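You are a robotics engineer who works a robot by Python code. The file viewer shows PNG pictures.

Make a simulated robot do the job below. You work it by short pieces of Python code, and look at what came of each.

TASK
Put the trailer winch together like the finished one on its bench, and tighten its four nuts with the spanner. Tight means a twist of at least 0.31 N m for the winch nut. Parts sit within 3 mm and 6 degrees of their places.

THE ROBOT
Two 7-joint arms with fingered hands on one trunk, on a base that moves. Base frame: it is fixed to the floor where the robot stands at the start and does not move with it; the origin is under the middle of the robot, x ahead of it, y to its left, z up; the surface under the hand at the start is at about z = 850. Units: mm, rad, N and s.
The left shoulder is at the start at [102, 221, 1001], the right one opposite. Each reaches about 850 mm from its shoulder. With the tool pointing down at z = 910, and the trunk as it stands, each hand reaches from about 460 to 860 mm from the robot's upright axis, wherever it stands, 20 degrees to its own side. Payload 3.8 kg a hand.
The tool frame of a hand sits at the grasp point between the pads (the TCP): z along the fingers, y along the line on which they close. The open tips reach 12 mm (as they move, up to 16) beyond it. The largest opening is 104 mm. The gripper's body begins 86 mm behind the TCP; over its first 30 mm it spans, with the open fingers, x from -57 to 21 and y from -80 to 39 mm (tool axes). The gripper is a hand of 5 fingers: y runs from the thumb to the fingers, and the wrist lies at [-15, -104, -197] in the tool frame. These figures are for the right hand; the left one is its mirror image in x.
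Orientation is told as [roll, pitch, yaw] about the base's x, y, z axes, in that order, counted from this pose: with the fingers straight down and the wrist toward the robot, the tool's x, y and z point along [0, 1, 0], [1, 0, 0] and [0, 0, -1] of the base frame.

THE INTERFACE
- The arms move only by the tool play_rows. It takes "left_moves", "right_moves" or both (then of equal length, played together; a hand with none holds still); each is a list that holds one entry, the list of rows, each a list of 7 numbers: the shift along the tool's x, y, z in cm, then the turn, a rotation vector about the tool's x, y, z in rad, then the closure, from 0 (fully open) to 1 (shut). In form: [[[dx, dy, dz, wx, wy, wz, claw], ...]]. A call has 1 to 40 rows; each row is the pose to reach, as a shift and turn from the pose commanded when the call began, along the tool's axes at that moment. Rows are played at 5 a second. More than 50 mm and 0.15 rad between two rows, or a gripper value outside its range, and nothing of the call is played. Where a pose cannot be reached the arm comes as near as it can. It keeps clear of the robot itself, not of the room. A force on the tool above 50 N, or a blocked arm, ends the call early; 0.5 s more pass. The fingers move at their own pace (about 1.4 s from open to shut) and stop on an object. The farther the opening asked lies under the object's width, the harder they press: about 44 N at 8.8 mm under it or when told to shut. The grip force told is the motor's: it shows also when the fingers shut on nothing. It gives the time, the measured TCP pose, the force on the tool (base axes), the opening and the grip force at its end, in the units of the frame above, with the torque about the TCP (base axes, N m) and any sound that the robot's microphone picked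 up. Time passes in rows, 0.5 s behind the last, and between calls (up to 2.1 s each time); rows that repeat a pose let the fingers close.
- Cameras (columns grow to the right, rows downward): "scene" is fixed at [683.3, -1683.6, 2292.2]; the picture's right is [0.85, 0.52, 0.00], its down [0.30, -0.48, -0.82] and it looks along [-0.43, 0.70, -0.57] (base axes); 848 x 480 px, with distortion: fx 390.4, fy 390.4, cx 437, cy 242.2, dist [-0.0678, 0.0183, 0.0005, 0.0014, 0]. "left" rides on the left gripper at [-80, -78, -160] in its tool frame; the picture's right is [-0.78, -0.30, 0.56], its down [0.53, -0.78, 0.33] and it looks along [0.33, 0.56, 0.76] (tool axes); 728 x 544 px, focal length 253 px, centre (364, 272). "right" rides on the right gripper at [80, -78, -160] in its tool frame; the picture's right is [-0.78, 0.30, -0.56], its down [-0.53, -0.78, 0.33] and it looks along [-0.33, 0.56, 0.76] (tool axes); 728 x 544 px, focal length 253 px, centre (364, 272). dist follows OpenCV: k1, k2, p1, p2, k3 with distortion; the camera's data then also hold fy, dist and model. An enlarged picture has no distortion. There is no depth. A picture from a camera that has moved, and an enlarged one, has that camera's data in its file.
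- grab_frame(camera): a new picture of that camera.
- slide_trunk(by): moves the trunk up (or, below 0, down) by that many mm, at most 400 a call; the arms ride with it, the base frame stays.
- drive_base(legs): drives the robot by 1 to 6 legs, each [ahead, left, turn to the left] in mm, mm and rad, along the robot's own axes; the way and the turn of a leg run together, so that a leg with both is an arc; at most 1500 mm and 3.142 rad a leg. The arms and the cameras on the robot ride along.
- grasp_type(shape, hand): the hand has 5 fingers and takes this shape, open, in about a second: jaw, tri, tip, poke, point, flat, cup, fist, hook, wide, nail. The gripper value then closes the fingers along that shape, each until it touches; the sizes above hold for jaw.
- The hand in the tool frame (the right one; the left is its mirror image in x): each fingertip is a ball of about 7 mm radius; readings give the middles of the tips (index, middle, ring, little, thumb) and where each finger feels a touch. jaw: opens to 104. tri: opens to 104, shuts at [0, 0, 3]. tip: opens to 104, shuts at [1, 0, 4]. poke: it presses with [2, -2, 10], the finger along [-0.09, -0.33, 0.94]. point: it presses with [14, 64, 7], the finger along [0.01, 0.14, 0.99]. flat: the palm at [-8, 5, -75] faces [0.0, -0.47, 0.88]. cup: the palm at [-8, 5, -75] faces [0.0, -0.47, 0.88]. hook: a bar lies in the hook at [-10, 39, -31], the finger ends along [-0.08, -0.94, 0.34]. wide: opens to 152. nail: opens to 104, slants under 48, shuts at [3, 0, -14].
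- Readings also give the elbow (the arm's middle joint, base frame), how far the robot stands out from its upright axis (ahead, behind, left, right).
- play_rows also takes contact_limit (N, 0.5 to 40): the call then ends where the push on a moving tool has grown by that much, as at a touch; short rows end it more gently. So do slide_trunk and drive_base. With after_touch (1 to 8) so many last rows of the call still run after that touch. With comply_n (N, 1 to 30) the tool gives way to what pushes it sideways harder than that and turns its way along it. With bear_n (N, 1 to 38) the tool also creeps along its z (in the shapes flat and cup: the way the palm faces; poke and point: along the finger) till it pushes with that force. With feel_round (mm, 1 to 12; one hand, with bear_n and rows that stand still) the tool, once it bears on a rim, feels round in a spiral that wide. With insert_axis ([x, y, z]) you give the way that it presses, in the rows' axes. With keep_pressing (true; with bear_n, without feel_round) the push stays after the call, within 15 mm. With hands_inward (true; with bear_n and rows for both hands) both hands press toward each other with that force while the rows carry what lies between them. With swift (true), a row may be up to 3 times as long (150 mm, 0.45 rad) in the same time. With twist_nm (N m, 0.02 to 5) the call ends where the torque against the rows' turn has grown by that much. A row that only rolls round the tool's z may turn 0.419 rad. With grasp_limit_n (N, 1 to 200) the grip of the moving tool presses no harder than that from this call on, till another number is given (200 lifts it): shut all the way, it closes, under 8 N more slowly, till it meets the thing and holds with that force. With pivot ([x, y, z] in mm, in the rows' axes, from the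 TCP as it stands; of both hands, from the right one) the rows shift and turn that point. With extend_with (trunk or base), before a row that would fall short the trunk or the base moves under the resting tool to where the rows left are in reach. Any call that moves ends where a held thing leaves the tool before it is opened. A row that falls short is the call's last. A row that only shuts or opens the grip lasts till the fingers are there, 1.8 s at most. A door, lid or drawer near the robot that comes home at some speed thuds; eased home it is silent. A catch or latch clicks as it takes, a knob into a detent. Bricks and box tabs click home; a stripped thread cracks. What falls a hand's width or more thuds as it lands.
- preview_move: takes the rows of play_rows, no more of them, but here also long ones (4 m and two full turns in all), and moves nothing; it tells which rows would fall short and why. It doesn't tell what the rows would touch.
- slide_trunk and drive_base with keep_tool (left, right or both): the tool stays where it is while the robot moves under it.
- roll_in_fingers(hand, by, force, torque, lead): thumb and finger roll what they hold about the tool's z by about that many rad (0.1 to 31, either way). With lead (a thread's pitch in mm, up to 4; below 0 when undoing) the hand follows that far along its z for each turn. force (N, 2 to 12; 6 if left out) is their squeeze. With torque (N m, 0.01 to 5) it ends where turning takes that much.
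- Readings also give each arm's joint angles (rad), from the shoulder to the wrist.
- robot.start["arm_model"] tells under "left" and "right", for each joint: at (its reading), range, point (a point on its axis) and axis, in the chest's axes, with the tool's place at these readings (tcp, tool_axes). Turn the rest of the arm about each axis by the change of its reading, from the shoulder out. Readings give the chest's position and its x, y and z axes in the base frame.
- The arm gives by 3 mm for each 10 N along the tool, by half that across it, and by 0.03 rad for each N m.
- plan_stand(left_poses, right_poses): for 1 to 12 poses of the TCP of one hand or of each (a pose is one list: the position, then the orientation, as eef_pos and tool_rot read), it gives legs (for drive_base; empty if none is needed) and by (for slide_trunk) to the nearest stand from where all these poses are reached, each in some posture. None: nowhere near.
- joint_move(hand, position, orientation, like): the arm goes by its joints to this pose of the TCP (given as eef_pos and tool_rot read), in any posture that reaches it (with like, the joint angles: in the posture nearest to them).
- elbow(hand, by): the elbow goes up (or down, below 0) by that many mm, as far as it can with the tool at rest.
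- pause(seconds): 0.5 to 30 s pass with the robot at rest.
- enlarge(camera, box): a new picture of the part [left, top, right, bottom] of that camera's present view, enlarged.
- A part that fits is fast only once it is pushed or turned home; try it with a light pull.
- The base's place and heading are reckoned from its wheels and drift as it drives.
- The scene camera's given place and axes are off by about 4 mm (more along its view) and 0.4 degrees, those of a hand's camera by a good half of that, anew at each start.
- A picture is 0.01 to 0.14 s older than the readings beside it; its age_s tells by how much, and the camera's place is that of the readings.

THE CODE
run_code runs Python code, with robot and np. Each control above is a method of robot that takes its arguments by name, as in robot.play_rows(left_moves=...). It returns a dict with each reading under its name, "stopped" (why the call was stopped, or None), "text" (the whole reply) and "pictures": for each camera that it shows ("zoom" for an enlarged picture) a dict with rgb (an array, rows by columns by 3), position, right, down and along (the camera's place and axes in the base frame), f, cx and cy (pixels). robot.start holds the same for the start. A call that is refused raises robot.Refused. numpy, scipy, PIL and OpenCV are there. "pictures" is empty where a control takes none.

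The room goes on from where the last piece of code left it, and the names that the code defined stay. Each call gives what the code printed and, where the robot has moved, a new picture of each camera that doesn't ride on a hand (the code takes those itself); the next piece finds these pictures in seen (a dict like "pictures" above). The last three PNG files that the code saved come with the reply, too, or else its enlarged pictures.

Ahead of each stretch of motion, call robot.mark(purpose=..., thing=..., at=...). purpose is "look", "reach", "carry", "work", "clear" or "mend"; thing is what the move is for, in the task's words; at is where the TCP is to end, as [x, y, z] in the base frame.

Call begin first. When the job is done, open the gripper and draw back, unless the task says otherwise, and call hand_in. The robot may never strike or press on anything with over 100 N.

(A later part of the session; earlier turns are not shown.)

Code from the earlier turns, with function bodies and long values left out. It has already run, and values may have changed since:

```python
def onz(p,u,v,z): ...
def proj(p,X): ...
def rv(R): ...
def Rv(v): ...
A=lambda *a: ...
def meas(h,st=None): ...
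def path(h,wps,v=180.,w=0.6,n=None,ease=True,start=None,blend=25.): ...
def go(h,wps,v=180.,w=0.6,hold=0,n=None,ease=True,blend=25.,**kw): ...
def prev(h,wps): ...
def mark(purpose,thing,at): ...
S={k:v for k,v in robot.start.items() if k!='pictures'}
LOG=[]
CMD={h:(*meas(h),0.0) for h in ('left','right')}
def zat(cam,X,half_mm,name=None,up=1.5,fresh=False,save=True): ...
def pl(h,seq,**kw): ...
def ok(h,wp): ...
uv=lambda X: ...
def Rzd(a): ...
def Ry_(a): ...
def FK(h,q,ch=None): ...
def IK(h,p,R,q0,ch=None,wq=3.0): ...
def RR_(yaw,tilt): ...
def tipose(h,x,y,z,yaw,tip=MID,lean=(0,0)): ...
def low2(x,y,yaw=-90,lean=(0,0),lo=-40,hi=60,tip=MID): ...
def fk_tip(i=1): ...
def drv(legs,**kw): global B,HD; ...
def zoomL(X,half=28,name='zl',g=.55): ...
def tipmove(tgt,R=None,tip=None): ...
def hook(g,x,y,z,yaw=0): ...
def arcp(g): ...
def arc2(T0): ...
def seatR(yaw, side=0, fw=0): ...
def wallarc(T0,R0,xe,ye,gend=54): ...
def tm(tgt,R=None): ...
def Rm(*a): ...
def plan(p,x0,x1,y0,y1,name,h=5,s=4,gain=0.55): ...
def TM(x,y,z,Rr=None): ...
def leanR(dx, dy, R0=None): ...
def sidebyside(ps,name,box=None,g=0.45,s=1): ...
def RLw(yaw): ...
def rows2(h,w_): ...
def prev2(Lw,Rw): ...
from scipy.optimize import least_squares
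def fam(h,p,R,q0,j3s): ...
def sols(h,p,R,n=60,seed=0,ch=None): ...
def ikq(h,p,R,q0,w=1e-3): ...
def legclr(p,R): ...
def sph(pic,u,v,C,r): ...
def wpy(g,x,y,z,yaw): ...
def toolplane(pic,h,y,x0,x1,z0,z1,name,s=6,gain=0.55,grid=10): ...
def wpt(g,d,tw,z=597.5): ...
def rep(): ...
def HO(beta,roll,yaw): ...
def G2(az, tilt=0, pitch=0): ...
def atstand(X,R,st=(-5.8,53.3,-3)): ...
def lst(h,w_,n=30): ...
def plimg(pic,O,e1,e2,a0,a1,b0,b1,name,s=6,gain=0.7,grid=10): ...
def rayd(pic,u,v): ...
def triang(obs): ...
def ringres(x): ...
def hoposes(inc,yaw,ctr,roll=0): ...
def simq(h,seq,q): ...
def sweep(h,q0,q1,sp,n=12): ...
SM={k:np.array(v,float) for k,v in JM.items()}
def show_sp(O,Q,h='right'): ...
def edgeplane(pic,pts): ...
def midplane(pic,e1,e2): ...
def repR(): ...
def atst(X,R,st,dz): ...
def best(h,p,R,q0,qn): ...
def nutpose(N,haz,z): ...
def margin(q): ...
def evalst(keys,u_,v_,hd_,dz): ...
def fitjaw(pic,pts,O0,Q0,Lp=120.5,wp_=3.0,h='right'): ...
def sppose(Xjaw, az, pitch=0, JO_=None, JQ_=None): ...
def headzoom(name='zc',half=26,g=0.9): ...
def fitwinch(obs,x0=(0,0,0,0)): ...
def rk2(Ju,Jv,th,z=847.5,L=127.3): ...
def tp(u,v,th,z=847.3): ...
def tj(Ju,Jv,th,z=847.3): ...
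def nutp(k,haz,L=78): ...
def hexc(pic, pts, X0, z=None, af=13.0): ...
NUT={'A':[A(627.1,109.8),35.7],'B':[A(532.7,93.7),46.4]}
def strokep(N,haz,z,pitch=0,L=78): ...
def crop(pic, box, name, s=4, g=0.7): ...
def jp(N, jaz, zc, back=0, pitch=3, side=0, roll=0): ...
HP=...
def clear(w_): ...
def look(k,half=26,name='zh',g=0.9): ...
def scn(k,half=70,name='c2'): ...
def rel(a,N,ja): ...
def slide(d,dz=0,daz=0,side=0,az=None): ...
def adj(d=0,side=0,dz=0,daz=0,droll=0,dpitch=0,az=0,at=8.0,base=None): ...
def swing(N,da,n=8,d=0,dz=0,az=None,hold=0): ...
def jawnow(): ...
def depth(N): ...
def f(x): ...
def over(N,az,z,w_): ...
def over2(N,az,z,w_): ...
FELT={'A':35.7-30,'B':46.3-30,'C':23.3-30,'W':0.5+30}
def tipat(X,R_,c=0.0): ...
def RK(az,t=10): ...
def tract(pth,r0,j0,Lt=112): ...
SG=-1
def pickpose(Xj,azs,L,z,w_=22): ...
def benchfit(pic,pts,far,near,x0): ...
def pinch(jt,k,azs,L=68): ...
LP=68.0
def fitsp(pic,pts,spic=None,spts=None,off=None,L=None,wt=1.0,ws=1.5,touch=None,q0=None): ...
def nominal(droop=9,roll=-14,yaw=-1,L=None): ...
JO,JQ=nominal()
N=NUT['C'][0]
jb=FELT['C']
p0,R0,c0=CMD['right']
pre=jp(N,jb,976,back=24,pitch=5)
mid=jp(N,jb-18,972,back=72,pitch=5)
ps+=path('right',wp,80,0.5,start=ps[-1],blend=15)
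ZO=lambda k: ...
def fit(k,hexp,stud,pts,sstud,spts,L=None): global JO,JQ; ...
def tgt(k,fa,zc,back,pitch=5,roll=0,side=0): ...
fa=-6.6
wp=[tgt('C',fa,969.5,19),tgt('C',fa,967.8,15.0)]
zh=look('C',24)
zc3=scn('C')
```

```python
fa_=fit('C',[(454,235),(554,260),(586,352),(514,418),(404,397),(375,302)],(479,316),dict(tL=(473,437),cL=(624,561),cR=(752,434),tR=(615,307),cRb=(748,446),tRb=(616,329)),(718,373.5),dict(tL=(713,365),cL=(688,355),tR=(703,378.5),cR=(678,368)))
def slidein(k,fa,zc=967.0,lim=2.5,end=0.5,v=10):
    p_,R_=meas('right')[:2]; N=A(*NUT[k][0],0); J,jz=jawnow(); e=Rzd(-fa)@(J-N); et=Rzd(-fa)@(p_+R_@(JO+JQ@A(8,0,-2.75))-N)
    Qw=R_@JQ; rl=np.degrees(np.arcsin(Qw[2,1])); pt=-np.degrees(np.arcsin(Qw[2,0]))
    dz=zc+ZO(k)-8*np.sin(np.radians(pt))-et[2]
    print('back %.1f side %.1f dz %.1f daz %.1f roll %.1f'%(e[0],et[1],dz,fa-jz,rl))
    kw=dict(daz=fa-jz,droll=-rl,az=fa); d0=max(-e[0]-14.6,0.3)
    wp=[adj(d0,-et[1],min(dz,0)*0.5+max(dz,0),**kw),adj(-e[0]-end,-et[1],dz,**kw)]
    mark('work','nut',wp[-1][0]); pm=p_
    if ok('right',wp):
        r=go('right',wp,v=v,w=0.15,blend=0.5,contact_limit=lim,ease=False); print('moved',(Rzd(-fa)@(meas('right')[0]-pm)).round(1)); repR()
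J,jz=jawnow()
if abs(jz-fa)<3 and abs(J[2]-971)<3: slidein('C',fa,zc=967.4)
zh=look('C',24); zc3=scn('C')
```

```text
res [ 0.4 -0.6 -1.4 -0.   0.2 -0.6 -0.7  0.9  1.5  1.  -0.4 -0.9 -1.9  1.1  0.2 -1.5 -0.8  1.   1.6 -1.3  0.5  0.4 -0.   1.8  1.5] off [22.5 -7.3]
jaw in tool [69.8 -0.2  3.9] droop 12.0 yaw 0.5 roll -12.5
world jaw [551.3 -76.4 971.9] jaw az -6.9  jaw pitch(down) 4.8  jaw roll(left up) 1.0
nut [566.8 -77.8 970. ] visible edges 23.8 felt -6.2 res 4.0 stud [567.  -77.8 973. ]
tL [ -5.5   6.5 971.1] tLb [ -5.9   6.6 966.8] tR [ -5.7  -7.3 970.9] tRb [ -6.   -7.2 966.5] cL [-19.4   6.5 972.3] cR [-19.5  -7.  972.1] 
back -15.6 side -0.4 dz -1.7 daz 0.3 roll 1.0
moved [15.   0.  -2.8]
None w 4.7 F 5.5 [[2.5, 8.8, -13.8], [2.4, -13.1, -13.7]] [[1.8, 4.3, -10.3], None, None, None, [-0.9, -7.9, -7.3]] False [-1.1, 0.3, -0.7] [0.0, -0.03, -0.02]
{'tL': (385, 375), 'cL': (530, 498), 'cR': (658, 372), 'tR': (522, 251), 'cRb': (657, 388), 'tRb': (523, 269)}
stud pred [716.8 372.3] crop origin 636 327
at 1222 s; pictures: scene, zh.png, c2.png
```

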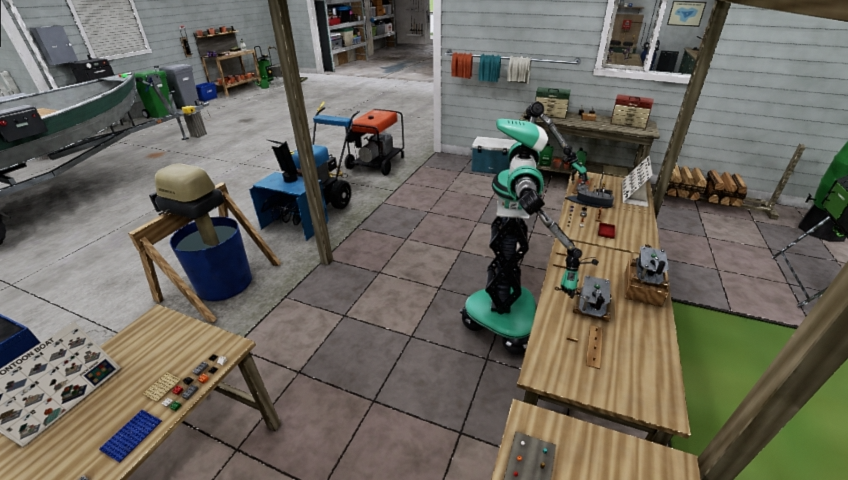

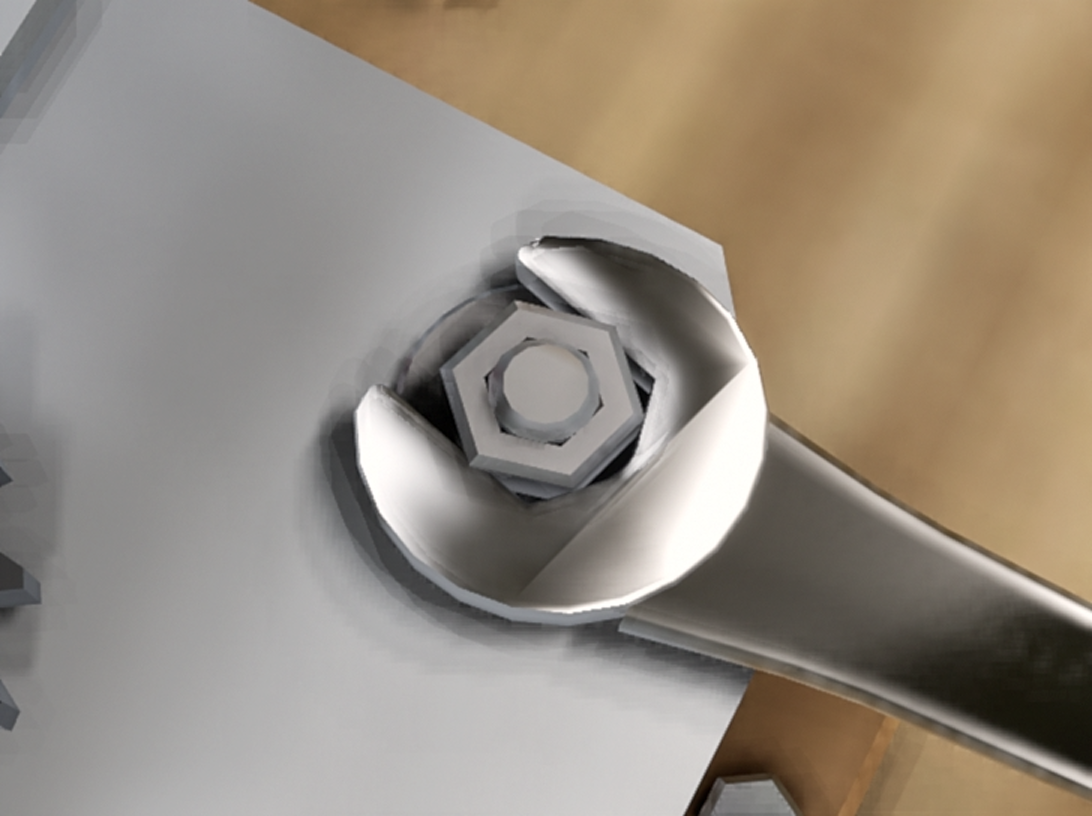

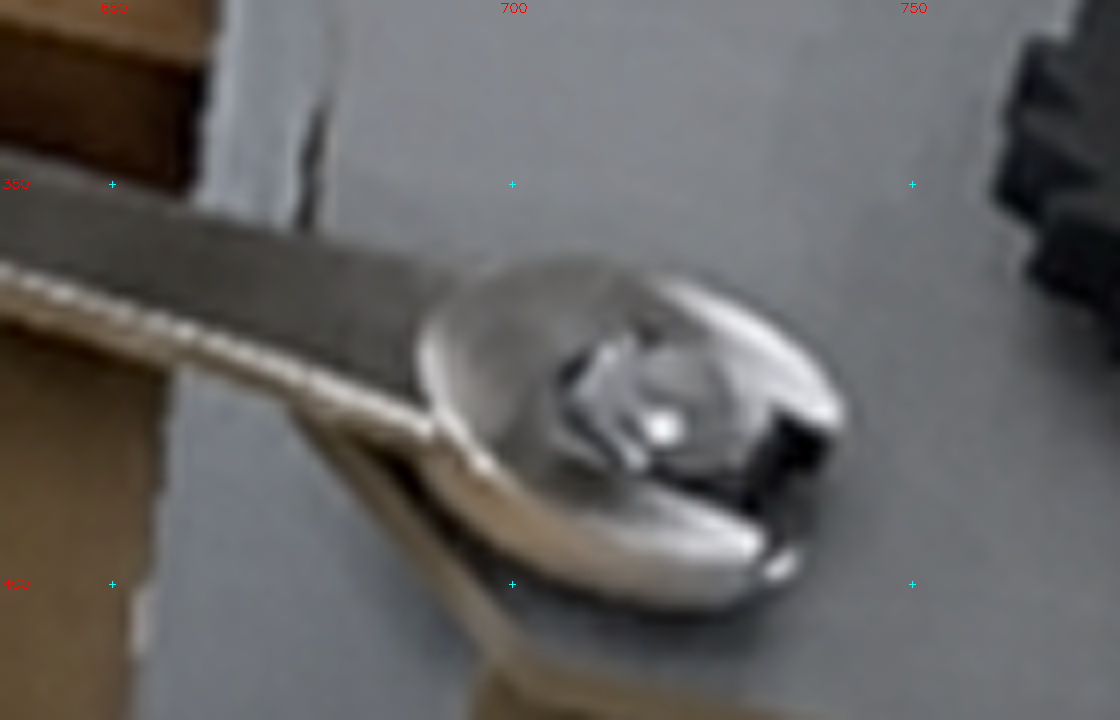

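```python
hx=hexc(zh,[(516,300),(615,324),(644,415),(576,488),(470,466),(440,371)],A(567,-77,970),970); print(hx)
NUT['C'][0]=hx[0][:2]
def twist(k,r):
    # twist on the nut (clockwise positive) from the wrist readings
    p_=meas('right')[0]; F=A(*(r.get('right_mean force') or r['right_wrist_force'])); d=p_-A(*NUT[k][0],p_[2]); d=d/1000
    m1=np.cross(d,F)[2]; m=m1+r['right_wrist_torque'][2]; rad=-(F@d)/np.linalg.norm(d)
    hz=np.degrees(np.arctan2(-d[1],-d[0]))
    print('t',r['time'],'line az %.1f'%hz,'R %.1f'%(np.linalg.norm(d)*1000),'F',F,'mean' if r.get('right_mean force') else 'single','Mz',r['right_wrist_torque'][2],'twist %.3f (force part %.3f)'%(m,m1),'radial %.1f'%rad,'heard',r.get('heard'),(r['stopped'] or '')[:70]); return m
def turn(k,da,vmm=8,lim=None,hold=2,d=0,**kw):
    N=NUT[k][0]+(CMD['right'][0]-meas('right')[0])[:2]*kw.pop('own',1.0); Rr=np.hypot(*(CMD['right'][0][:2]-N)); n=max(1,int(np.ceil(abs(np.radians(da))*Rr/(vmm*0.2))))
    seq=swing(N,da,n=n,hold=hold,d=d,az=np.degrees(np.arctan2(*(N-CMD['right'][0][:2])[::-1])))
    mark('work','nut',seq[-1][0])
    if ok('right',seq):
        if lim: kw['contact_limit']=lim
        r=pl('right',seq,**kw); m=twist(k,r); repR(); return m
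twist('C',LOG[-1])
turn('C',-25,vmm=9,lim=3)
zh=look('C',24)
```

```text
(array([567.03 , -77.204, 970.   ]), np.float64(24.206695778068358), np.float64(2.4))
t 1221.6 line az 7.2 R 70.6 F [-1.1  0.3 -0.7] single Mz -0.02 twist -0.051 (force part -0.031) radial -1.1 heard None 
t 1225.8 line az -17.2 R 70.5 F [-2.66 -1.41 -0.43] mean Mz 0.03 twist 0.181 (force part 0.151) radial -2.1 heard None 
None w 7.1 F 6.5 [[4.1, 10.4, -14.2], [2.7, -13.2, -15.1]] [[3.0, 4.6, -11.4], None, None, None, [1.2, -9.2, -7.4]] False [-3.7, -2.1, -0.7] [0.04, 0.01, 0.03]
{'tL': (396, 370), 'cL': (540, 492), 'cR': (668, 365), 'tR': (531, 245), 'cRb': (666, 380), 'tRb': (533, 262)}
at 1226 s; pictures: scene, zh.png
```

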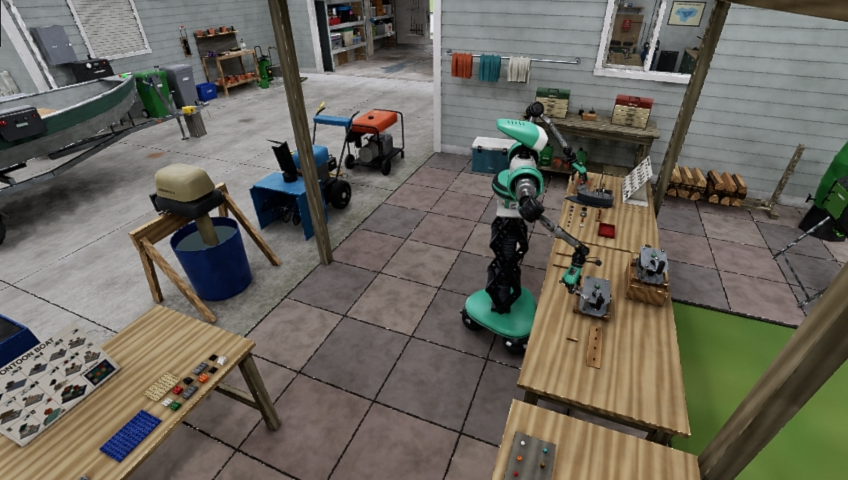

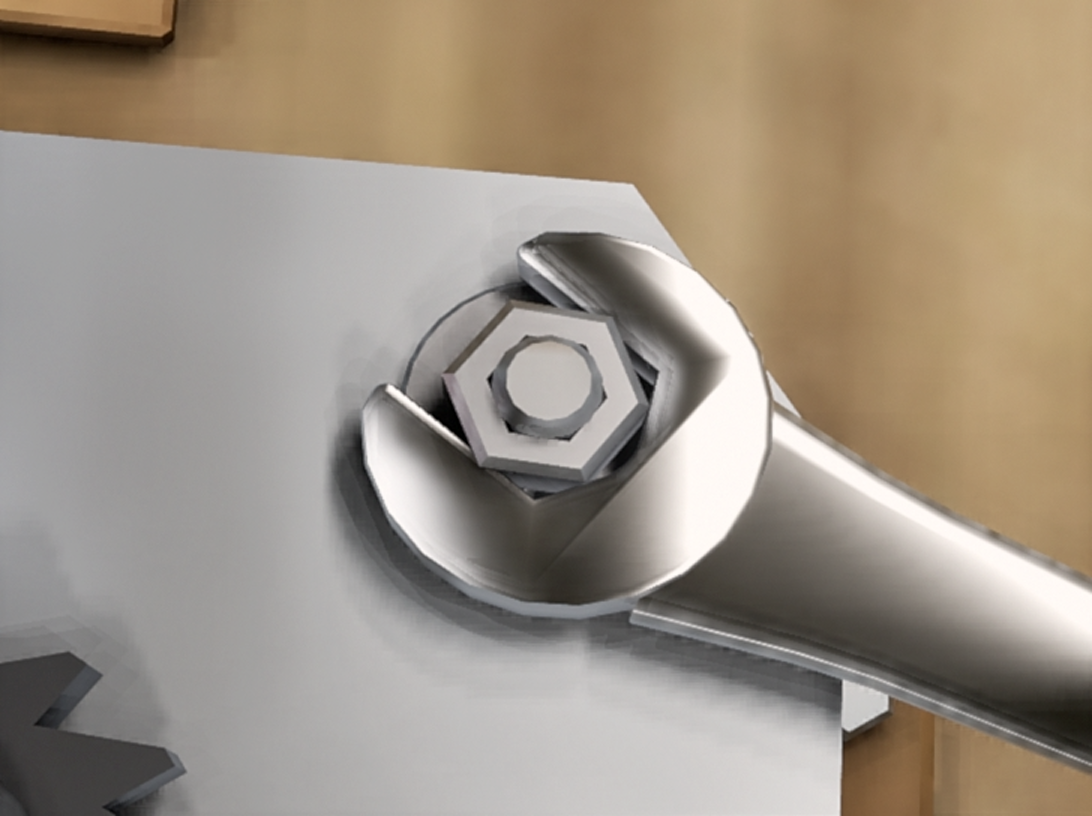

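```python
hx=hexc(zh,[(511,299),(614,316),(648,404),(585,481),(479,467),(443,375)],A(567,-77,970),970); print(hx)
NUT['C'][0]=hx[0][:2]
turn('C',-16,vmm=12,lim=3.5,d=-0.4)
zh=look('C',24)
```

```text
(array([567.468, -77.05 , 970.   ]), np.float64(3.397584051258079), np.float64(2.2))
t 1228.2 line az -32.5 R 71.5 F [-2.5 -1.   0. ] mean Mz -0.02 twist 0.136 (force part 0.156) radial -1.6 heard None 
None w 6.4 F 5.5 [[4.3, 10.0, -12.5], [2.7, -13.2, -15.1]] [[2.9, 4.9, -10.0], None, None, None, [2.3, -7.9, -7.6]] False [-1.8, -1.5, -0.2] [0.02, 0.0, -0.02]
{'tL': (406, 371), 'cL': (553, 495), 'cR': (683, 368), 'tR': (545, 245), 'cRb': (682, 384), 'tRb': (547, 264)}
at 1228 s; pictures: scene, zh.png
```

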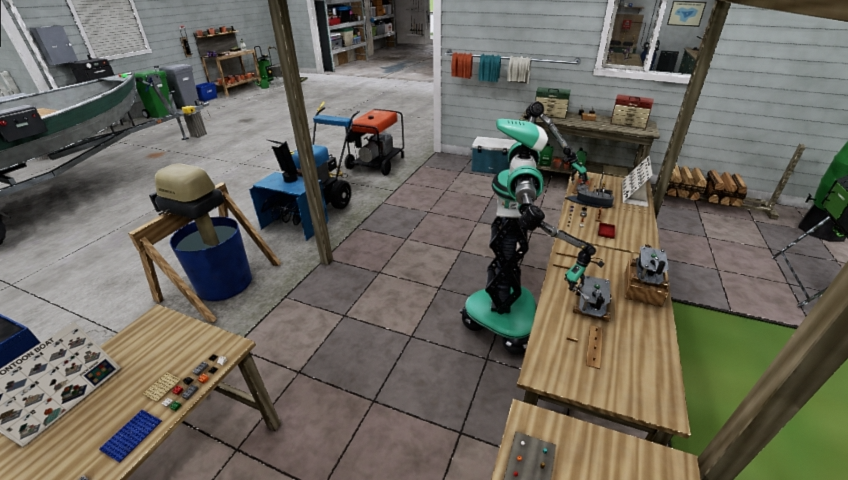

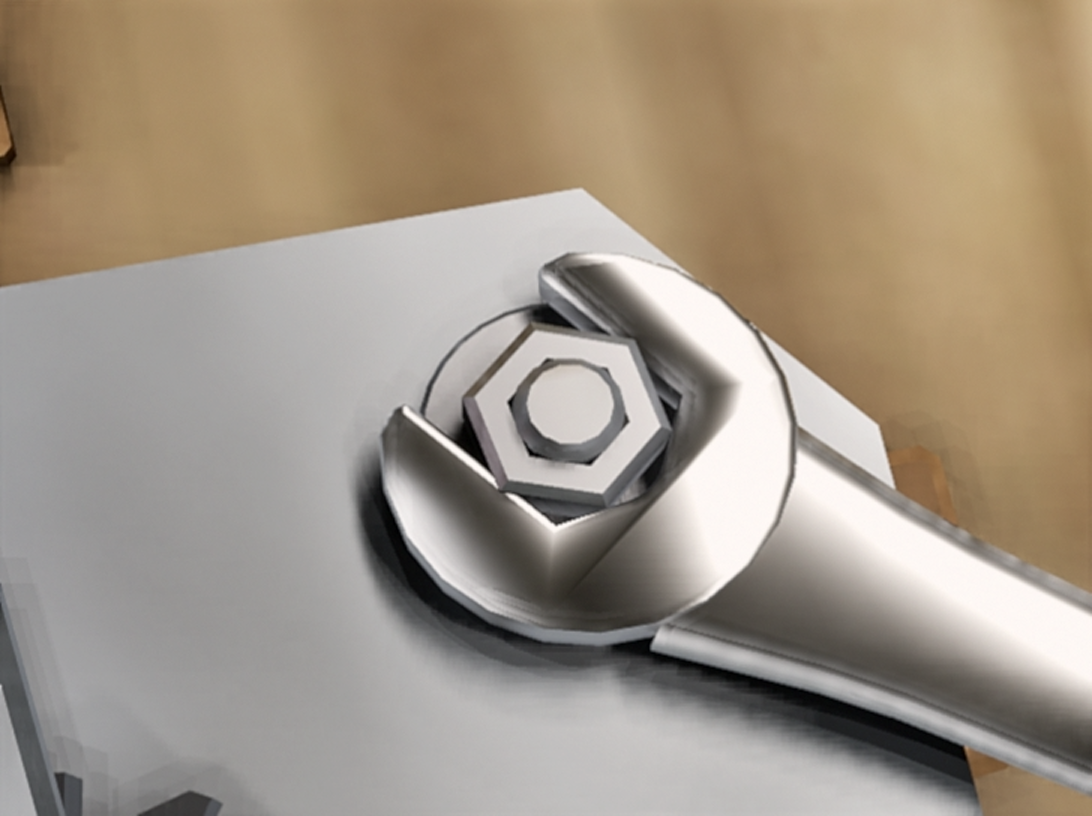

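```python
hx=hexc(zh,[(531,322),(637,338),(671,430),(608,506),(499,492),(463,398)],A(567,-77,970),970); print(hx)
NUT['C'][0]=hx[0][:2]
turn('C',-26,vmm=16,lim=3.5,d=-0.4,hold=3)
print(S["right joints allow a turn about the tool's z of"],S['right_joint angles'])
zh=look('C',24)
```

```text
(array([566.066, -75.84 , 970.   ]), np.float64(47.41819581617614), np.float64(2.2))
t 1231.0 line az -59.4 R 69.5 F [-2.17 -2.65 -0.39] mean Mz 0.01 twist 0.234 (force part 0.224) radial 1.2 heard None 
None w 6.3 F 6.1 [[4.3, 10.0, -12.5], [2.7, -13.2, -15.1]] [[3.6, 4.7, -11.0], None, None, None, [3.0, -8.3, -7.9]] False [-2.1, -2.2, -0.8] [0.0, -0.02, 0.01]
[0.175, -2.793] [0.236, 1.155, -0.33, 1.405, 1.007, -1.815, 3.005]
{'tL': (392, 379), 'cL': (538, 502), 'cR': (667, 376), 'tR': (529, 254), 'cRb': (665, 391), 'tRb': (531, 272)}
at 1231 s; pictures: scene, zh.png
```

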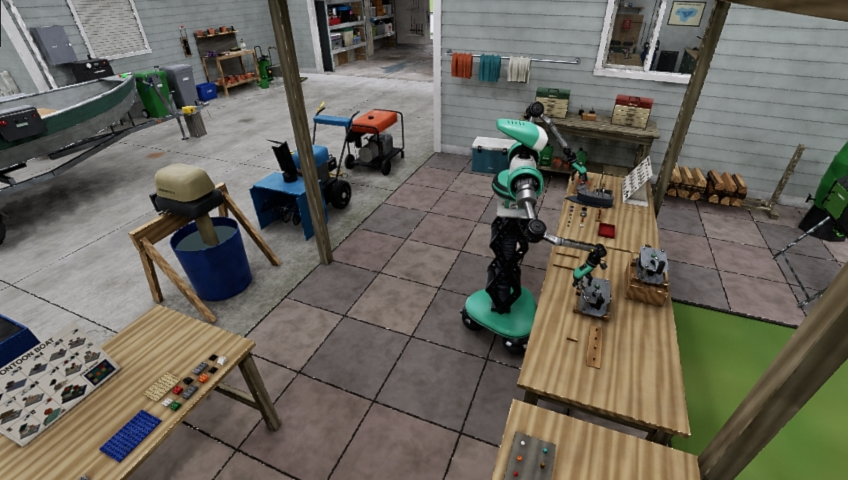

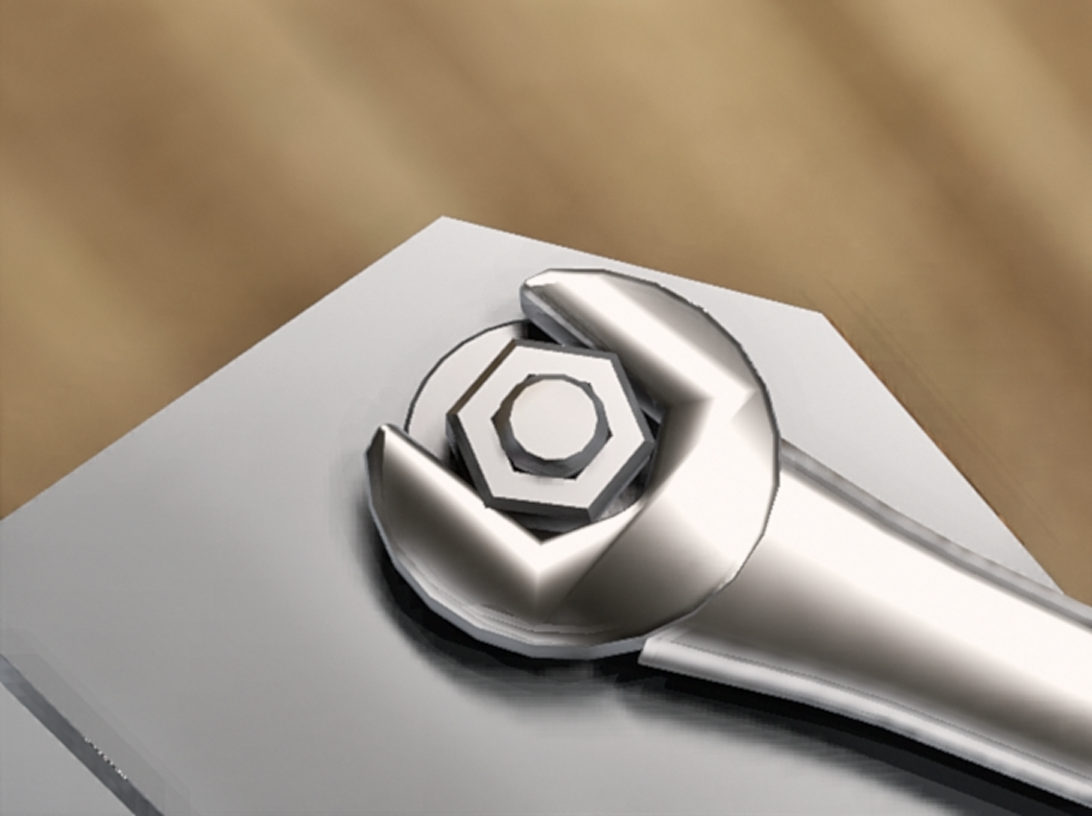

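```python
hx=hexc(zh,[(514,339),(617,352),(655,442),(589,522),(489,505),(447,416)],A(567,-77,970),970); print(hx)
NUT['C']=[hx[0][:2],hx[1]]; N=NUT['C'][0]
e1=onz(zh,389/1.5,425/1.5,969.3)-onz(zh,540/1.5,543/1.5,970.3); print('jaw az seen',np.degrees(np.arctan2(e1[1],e1[0])),jawnow())
GR=A(625,-154)
def clear(w_):
    P=HP@w_[1].T+w_[0]
    return round(min([np.hypot(*(q[:2]-GR))-14 for q in P if q[2]<1065]),1)
f0=hx[1]+30-120; f1=f0+120; print(f0,f1,clear(jp(N,f1,967.5,pitch=5)),clear(jp(N,f1,967.5,pitch=5,back=18)))
J,jz=jawnow()
un=swing(N+(CMD['right'][0]-meas('right')[0])[:2],f0-jz,n=2)
out=[adj(-d_,0,z_,az=f0,base=un[-1]) for d_,z_ in ((3,0),(9,0.3),(16,1.2))]
arc=[tgt('C',a_,970.5,21) for a_ in np.linspace(f0+8,f1-4,8)]+[tgt('C',f1,968.2,17),tgt('C',f1,967.6,15.2)]
ps=un+out+path('right',arc,75,0.7,start=out[-1],blend=4)
print(len(ps),prev('right',ps).split('\n')[0],[w_[0].round(1) for w_ in (out[-1],arc[0],arc[-1])])
```

```text
(array([567.657, -74.678, 970.   ]), np.float64(22.326810665997087), np.float64(3.8))
jaw az seen -70.64426072038846 (array([565.764, -76.29 , 968.228]), np.float64(-73.42790432835972))
-67.67318933400291 52.32681066599709 10.9 22.8
23 every row is in reach [array([519.1,  -4.5, 964.9]), array([508.9,  -6.2, 968.6]), array([ 530.2, -149.8,  965.7])]
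at 1231 s; pictures: scene
```

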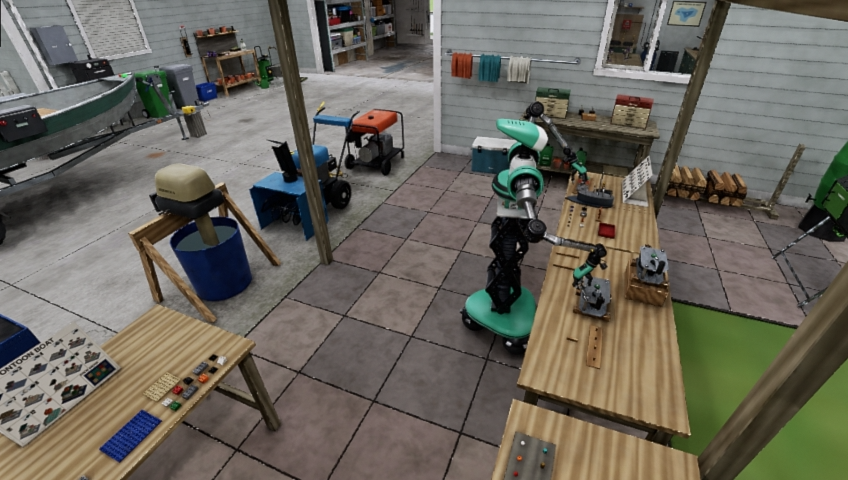

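```python
un=swing(N+(CMD['right'][0]-meas('right')[0])[:2],5.0,n=2)
out=[adj(-d_,0,z_,az=f0,base=un[-1]) for d_,z_ in ((3,0),(7.5,0.2),(12,0.6),(17,1.5))]
mark('work','nut',out[-1][0])
r=pl('right',un+out,contact_limit=6); repR()
F=np.linalg.norm(S['right_wrist_force'][:2])
if not r['stopped'] and F<1.8:
    N1=A(568.3,-78.3)
    arc=[jp(N+(N1-N)*t,f0+8+(f1-f0-12)*t,970.5,back=22,pitch=5) for t in np.linspace(0,1,8)]+[jp(N1,f1,969,back=19,pitch=5)]
    if ok('right',arc):
        r=go('right',arc,v=80,w=0.72,blend=4); repR()
        NUT['C'][0]=N1
zh=look('C',26); zc3=scn('C')
```

```text
None w 5.9 F 6.2 [[4.0, 9.2, -12.5], [2.7, -13.2, -15.1]] [[3.2, 4.8, -10.6], None, None, None, [1.8, -8.4, -6.9]] False [-0.2, -0.1, -0.5] [0.01, 0.03, 0.0]
None w 6.1 F 5.9 [[3.2, 9.3, -13.6], [3.9, -13.3, -13.8]] [[3.1, 4.6, -10.1], None, None, None, [2.4, -8.1, -7.1]] False [0.8, -0.6, -0.9] [-0.01, 0.04, -0.04]
{'tL': (490, 454), 'cL': (634, 576), 'cR': (761, 451), 'tR': (626, 330), 'cRb': (760, 466), 'tRb': (627, 348)}
stud pred [715.4 373.9] crop origin 635 328
at 1237 s; pictures: scene, zh.png, c2.png
```

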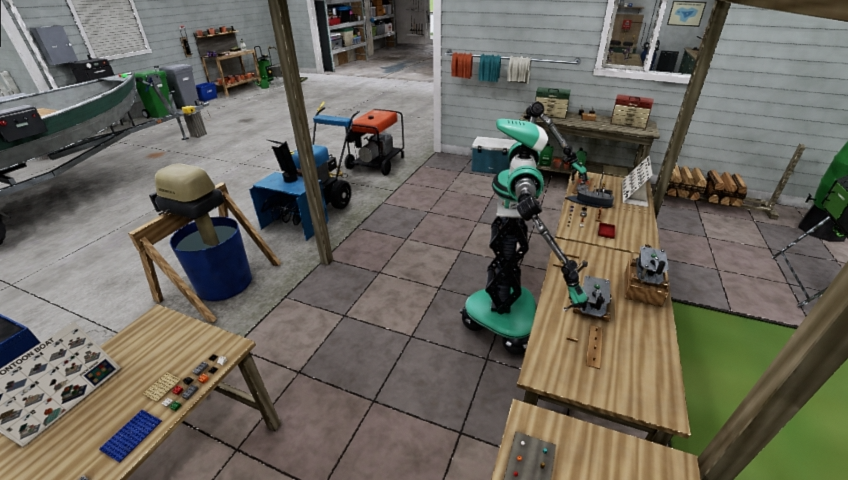

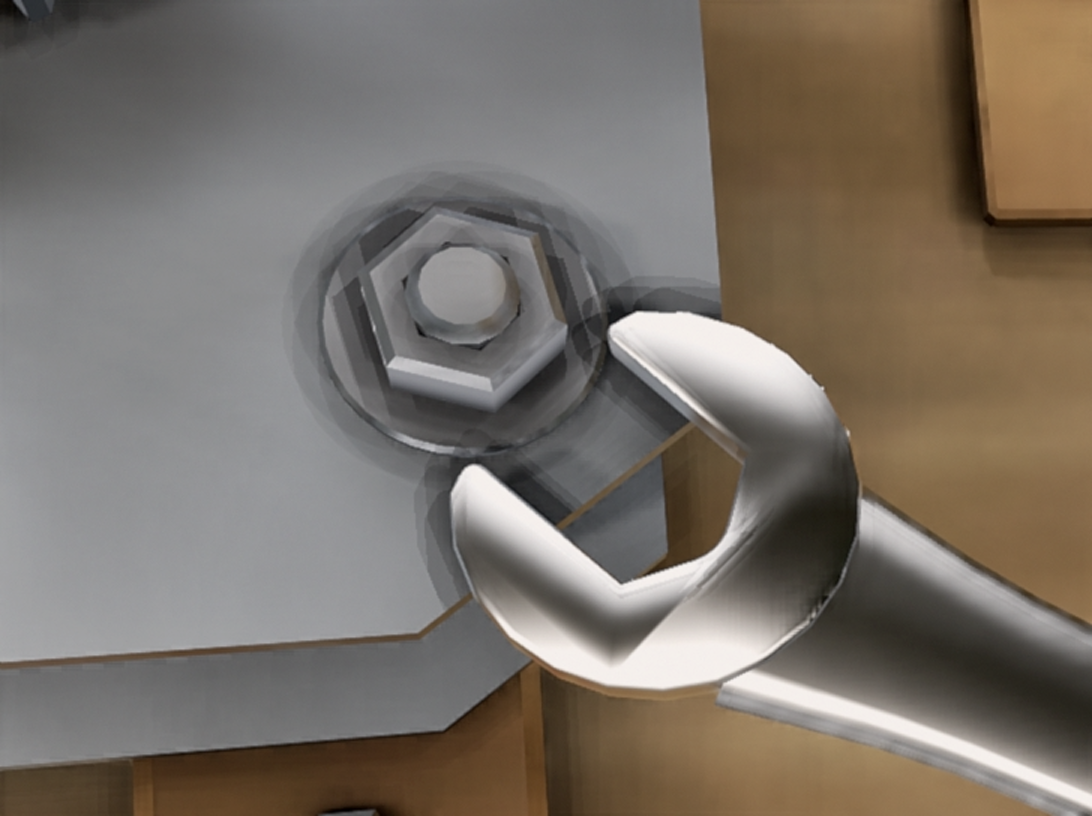

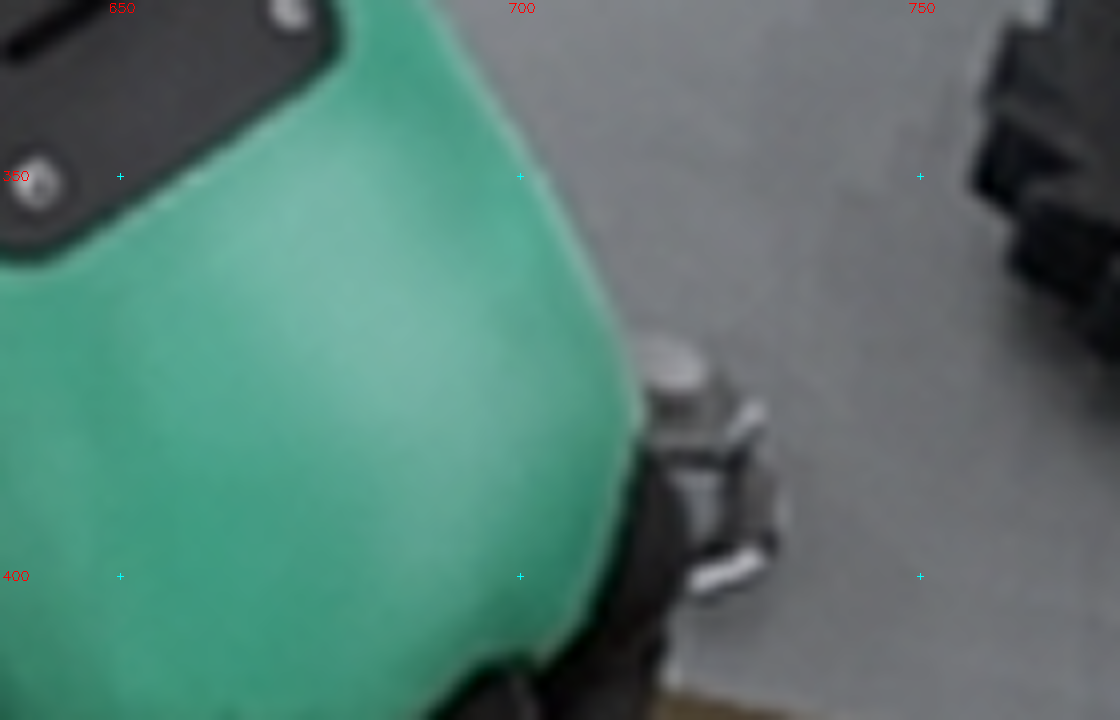

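```python
def fit(k,hexp,stud,pts,sstud=None,spts=None,L=None,wt=1.0):
    global JO,JQ
    hx=hexc(zh,hexp,A(*NUT[k][0],970+ZO(k)),970+ZO(k)); st=onz(zh,stud[0]/1.5,stud[1]/1.5,973+ZO(k))
    if spts: JO,JQ=fitsp(zh,pts,zc3,spts,off=A(*sstud)-proj(zc3,st).ravel()*1.5,L=L,wt=wt)
    else: JO,JQ=fitsp(zh,pts,L=L,wt=wt)
    NUT[k]=[hx[0][:2],hx[1]]; J,jz=jawnow(); fa=hx[1]+30; fa-=60*np.round((fa-jz)/60)
    print('nut',hx[0].round(1),'visible edges %.1f felt %.1f res %s'%(hx[1],fa,hx[2]),'stud',st.round(1)); rel((JO,JQ),hx[0],fa); return fa
JOp,JQp=JO.copy(),JQ.copy()
crop(zh,(430,290,790,620),'c1',s=3,g=0.9)
fa=fit('C',[(435,206),(538,231),(568,325),(494,393),(387,369),(359,274)],(463,285),dict(tL=(475,463),cL=(622,585),cR=(745,460),tR=(609,333),tRb=(611,350)))
```

```text
res [-0.9  0.1 -1.2  0.5  1.4 -1.6  0.2  0.8  0.6  0.2  0.   0.   0.2  0.5  0.6] off [0. 0.]
jaw in tool [70.5 -1.8  3.1] droop 11.9 yaw 0.1 roll -14.9
world jaw [555.3 -91.8 972.3] jaw az 52.9  jaw pitch(down) 4.2  jaw roll(left up) -2.1
nut [568.6 -77.5 970. ] visible edges 23.2 felt 53.2 res 2.2 stud [568.9 -77.5 973. ]
tL [ -9.4   8.9 971.3] tLb [ -9.7   8.7 967. ] tR [ -9.5  -4.9 971.8] tRb [ -9.8  -5.1 967.5] cL [-23.3   8.8 972.4] cR [-23.3  -4.7 972.9]
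at 1237 s; pictures: c1.png
```

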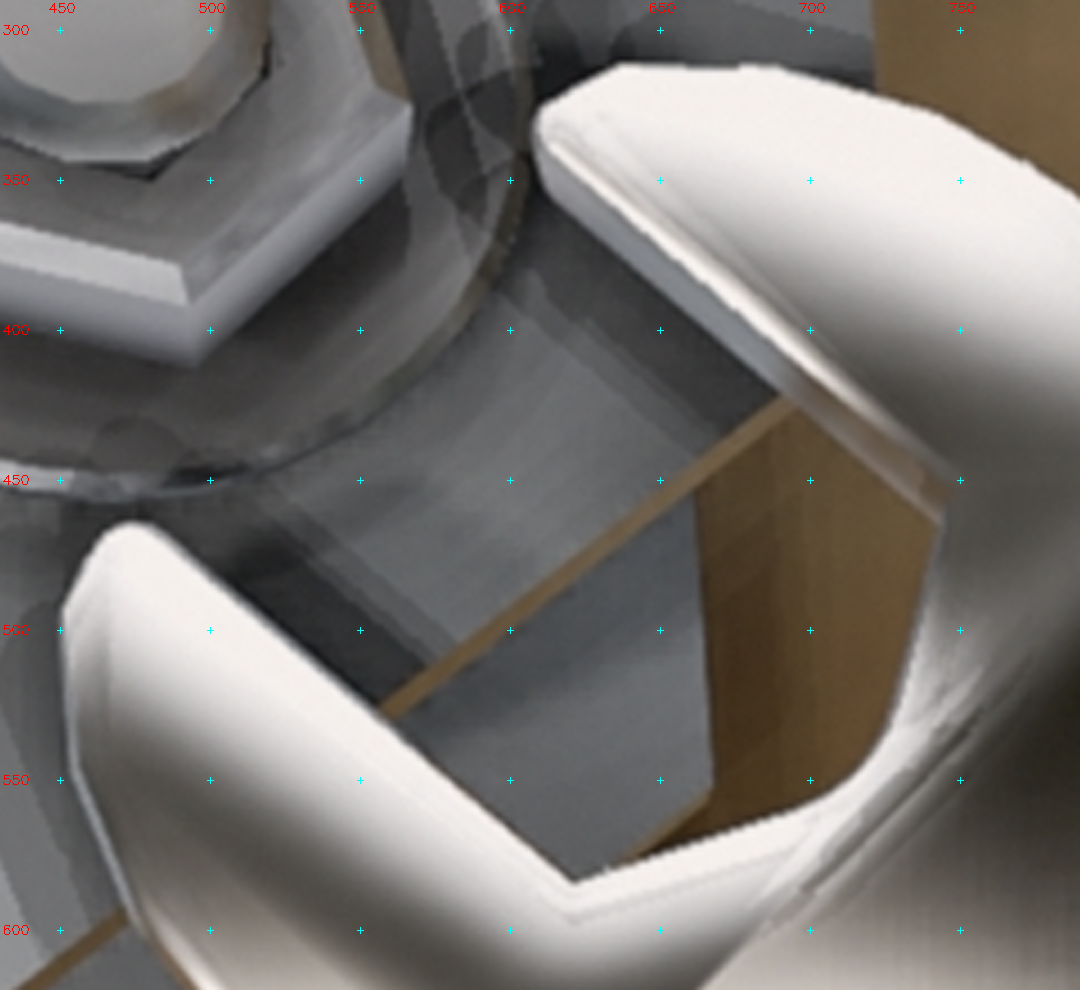

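```python
JO,JQ=JOp,JQp
fa=fit('C',[(435,206),(538,231),(568,325),(494,393),(387,369),(359,274)],(463,285),dict(tL=(476,463),cL=(622,585),cR=(747,451),cRb=(743,464),tR=(608,332),tRb=(611,351)))
fa=52.8
slidein('C',fa,zc=967.2,v=10)
zh=look('C',24)
```

```text
res [-1.1 -0.1 -0.5 -1.2 -0.1  0.7  2.   0.9 -0.3  0.6 -0.  -0.8  0.   0.   0.2  1.7  0.4] off [0. 0.]
jaw in tool [70.5 -1.2  3.8] droop 12.9 yaw -0.5 roll -14.6
world jaw [555.7 -91.8 971.5] jaw az 53.6  jaw pitch(down) 5.0  jaw roll(left up) -2.1
nut [568.6 -77.5 970. ] visible edges 23.2 felt 53.2 res 2.2 stud [568.9 -77.5 973. ]
tL [ -9.3   8.7 970.4] tLb [ -9.7   8.6 966. ] tR [ -9.1  -5.1 970.9] tRb [ -9.5  -5.2 966.5] cL [-23.2   8.5 971.6] cR [-23.   -5.1 972.1] 
back -19.2 side 1.6 dz -1.6 daz -0.8 roll -2.1
moved [18.4 -0.9 -0.8]
None w 6.1 F 6.5 [[3.2, 9.3, -13.6], [3.9, -13.3, -13.8]] [[2.6, 4.4, -9.8], None, None, None, [1.4, -7.4, -7.1]] False [0.5, -0.9, -1.5] [0.02, -0.02, 0.01]
{'tL': (395, 378), 'cL': (543, 498), 'cR': (669, 368), 'tR': (529, 248), 'cRb': (669, 381), 'tRb': (532, 265)}
at 1239 s; pictures: scene, zh.png
```

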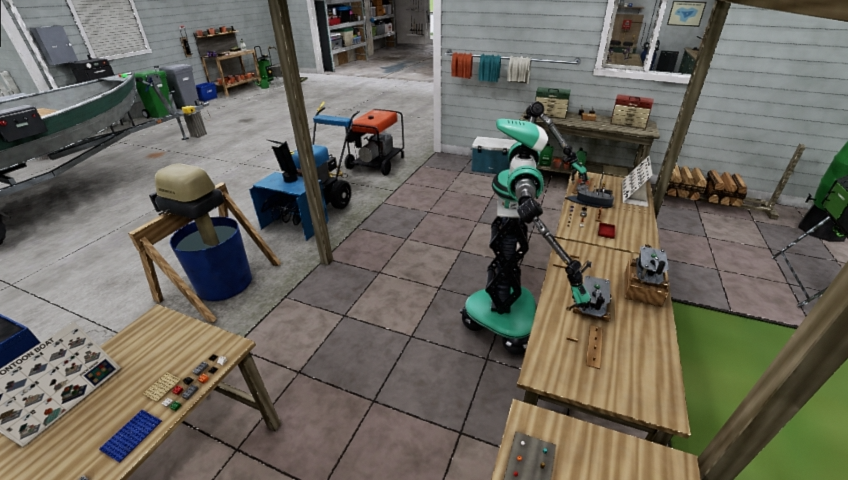

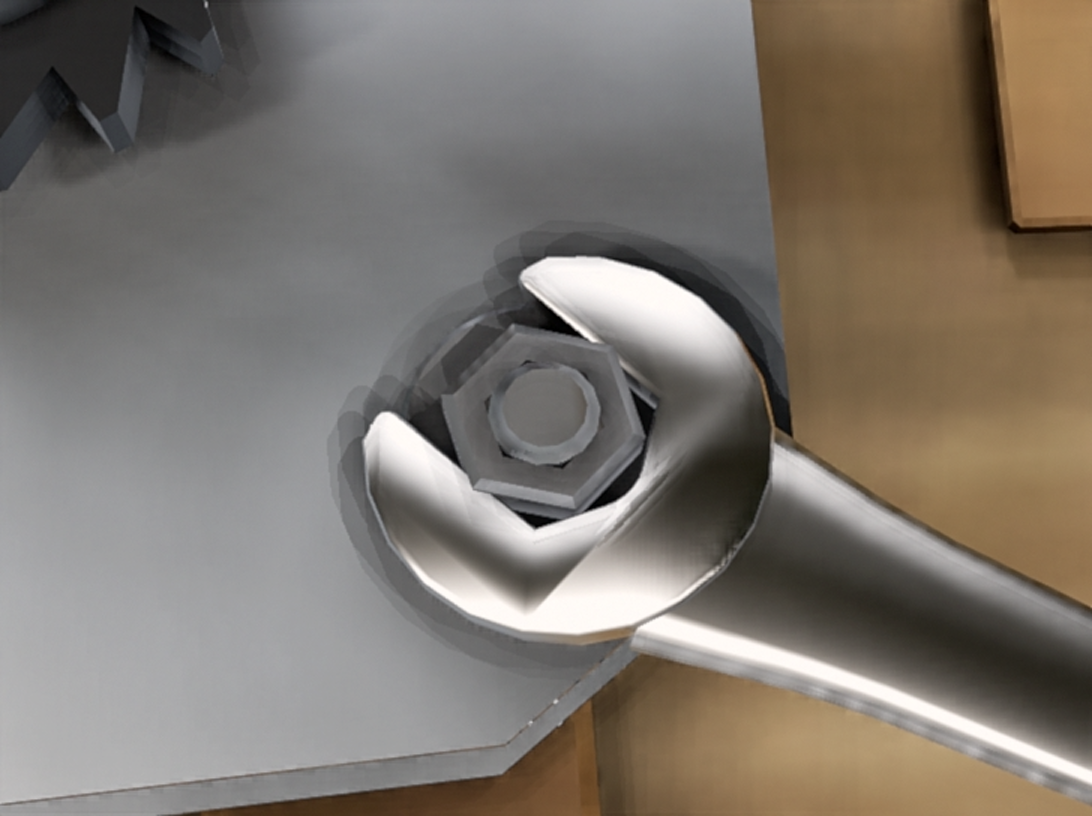

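```python
hx=hexc(zh,[(511,323),(611,345),(646,436),(576,512),(474,489),(440,397)],A(567,-77,970),970); print(hx)
NUT['C'][0]=0.5*(hx[0][:2]+A(567.3,-77.2))
turn('C',-52,vmm=22,lim=6.5,hold=3)
zh=look('C',24)
```

```text
(array([567.414, -76.834, 970.   ]), np.float64(23.69380765201211), np.float64(2.9))
t 1242.9 line az 17.8 R 71.4 F [ 3.26 -5.13 -1.1 ] mean Mz 0.03 twist 0.450 (force part 0.420) radial 1.5 heard None 
None w 7.0 F 6.9 [[3.8, 10.8, -12.8], [3.2, -12.9, -15.2]] [[3.5, 5.7, -10.3], None, None, None, [0.4, -7.5, -7.5]] False [4.1, -5.8, -0.3] [0.05, 0.04, 0.03]
{'tL': (403, 348), 'cL': (551, 468), 'cR': (677, 337), 'tR': (537, 218), 'cRb': (677, 350), 'tRb': (540, 234)}
at 1243 s; pictures: scene, zh.png
```

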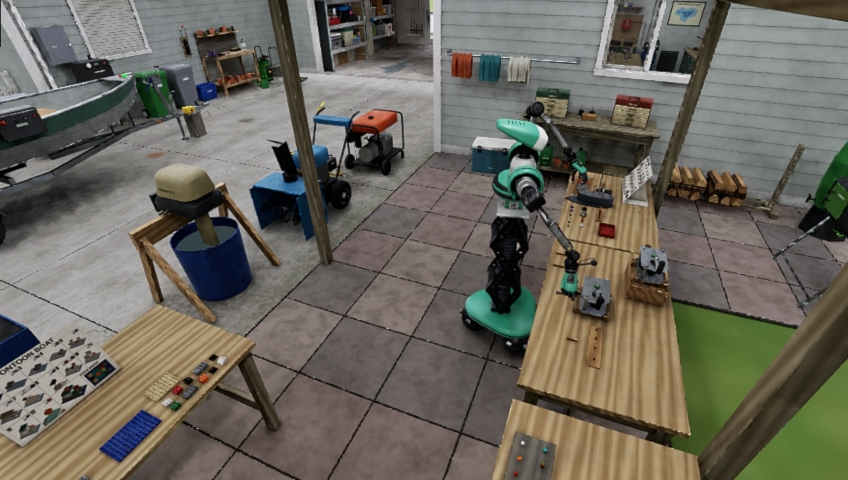

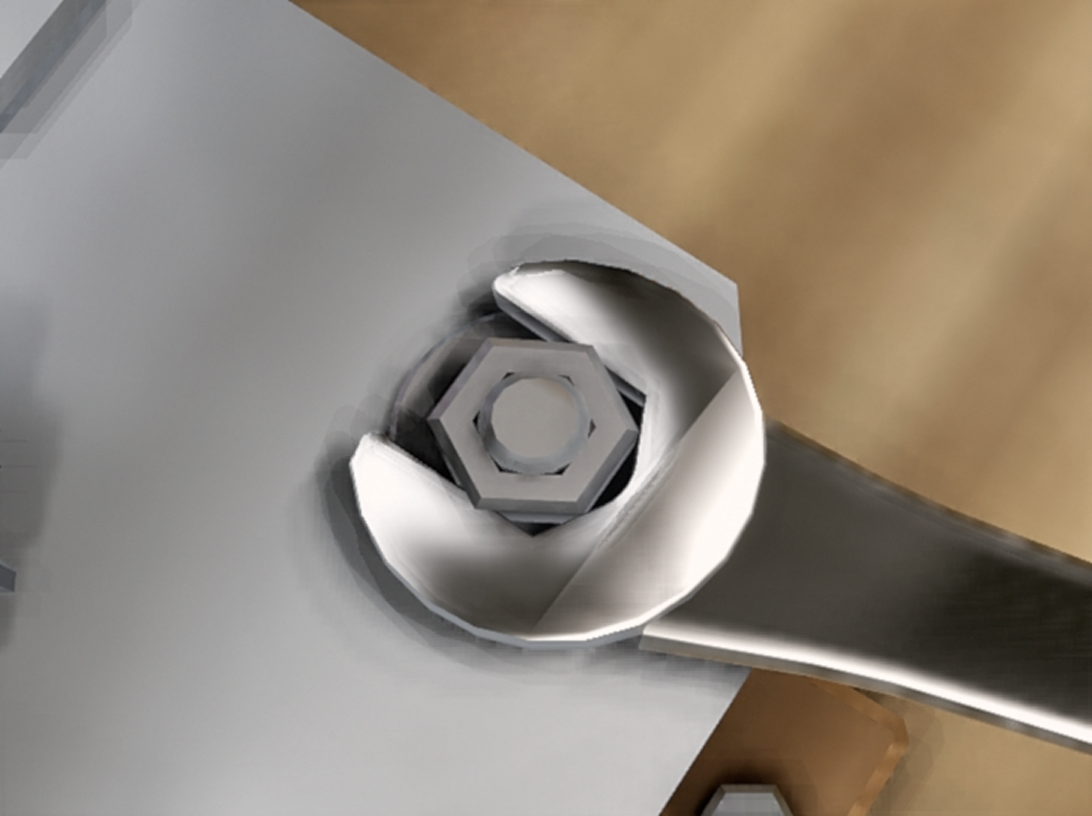

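```python
hx=hexc(zh,[(490,338),(593,345),(637,431),(583,516),(476,509),(428,418)],A(567,-77,970),970); print(hx)
TIGHT={'C':(0.43,hx[1])}
def drawoff(k,hx,tL,cL,unl=None):
    NUT[k]=[hx[0][:2],hx[1]]; N=NUT[k][0]; J,jz=jawnow()
    e1=onz(zh,tL[0]/1.5,tL[1]/1.5,969.3+ZO(k))-onz(zh,cL[0]/1.5,cL[1]/1.5,970.3+ZO(k)); js=np.degrees(np.arctan2(e1[1],e1[0]))
    f0=hx[1]+30; f0-=60*np.round((f0-js-3)/60); print('jaw seen %.1f, by the hand %.1f, felt flats %.1f'%(js,jz,f0))
    da=(f0-jz)-0.25*(js-jz)-0.5 if unl is None else unl
    un=swing(N+(CMD['right'][0]-meas('right')[0])[:2],da,n=2 if da<8 else 3)
    out=[adj(-d_,0,z_,az=f0,base=un[-1]) for d_,z_ in ((3,0),(7.5,0.2),(12,0.6),(17,1.5))]
    mark('clear','nut',out[-1][0])
    if ok('right',un+out):
        r=pl('right',un+out); print('unload',round(da,1)); repR()
    return f0
f0=drawoff('C',hx,(371,433),(533,536))
zh=look('C',26); zc3=scn('C')
zw=zat('right',A(*NUT['W'][0],1001),16,'zw')
```

```text
(array([566.796, -77.052, 970.   ]), np.float64(39.28685927652788), np.float64(2.9))
jaw seen 7.8, by the hand 0.8, felt flats 9.3
unload 6.2
None w 6.2 F 6.3 [[4.0, 10.2, -12.8], [3.1, -13.5, -14.8]] [[2.8, 4.8, -9.6], None, None, None, [0.7, -8.3, -7.6]] False [-0.1, 0.2, -0.3] [0.0, 0.0, 0.0]
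{'tL': (501, 454), 'cL': (648, 574), 'cR': (772, 443), 'tR': (633, 324), 'cRb': (772, 456), 'tRb': (636, 340)}
stud pred [717.  371.5] crop origin 637 326
at 1245 s; pictures: scene, zh.png, c2.png, zw.png
```

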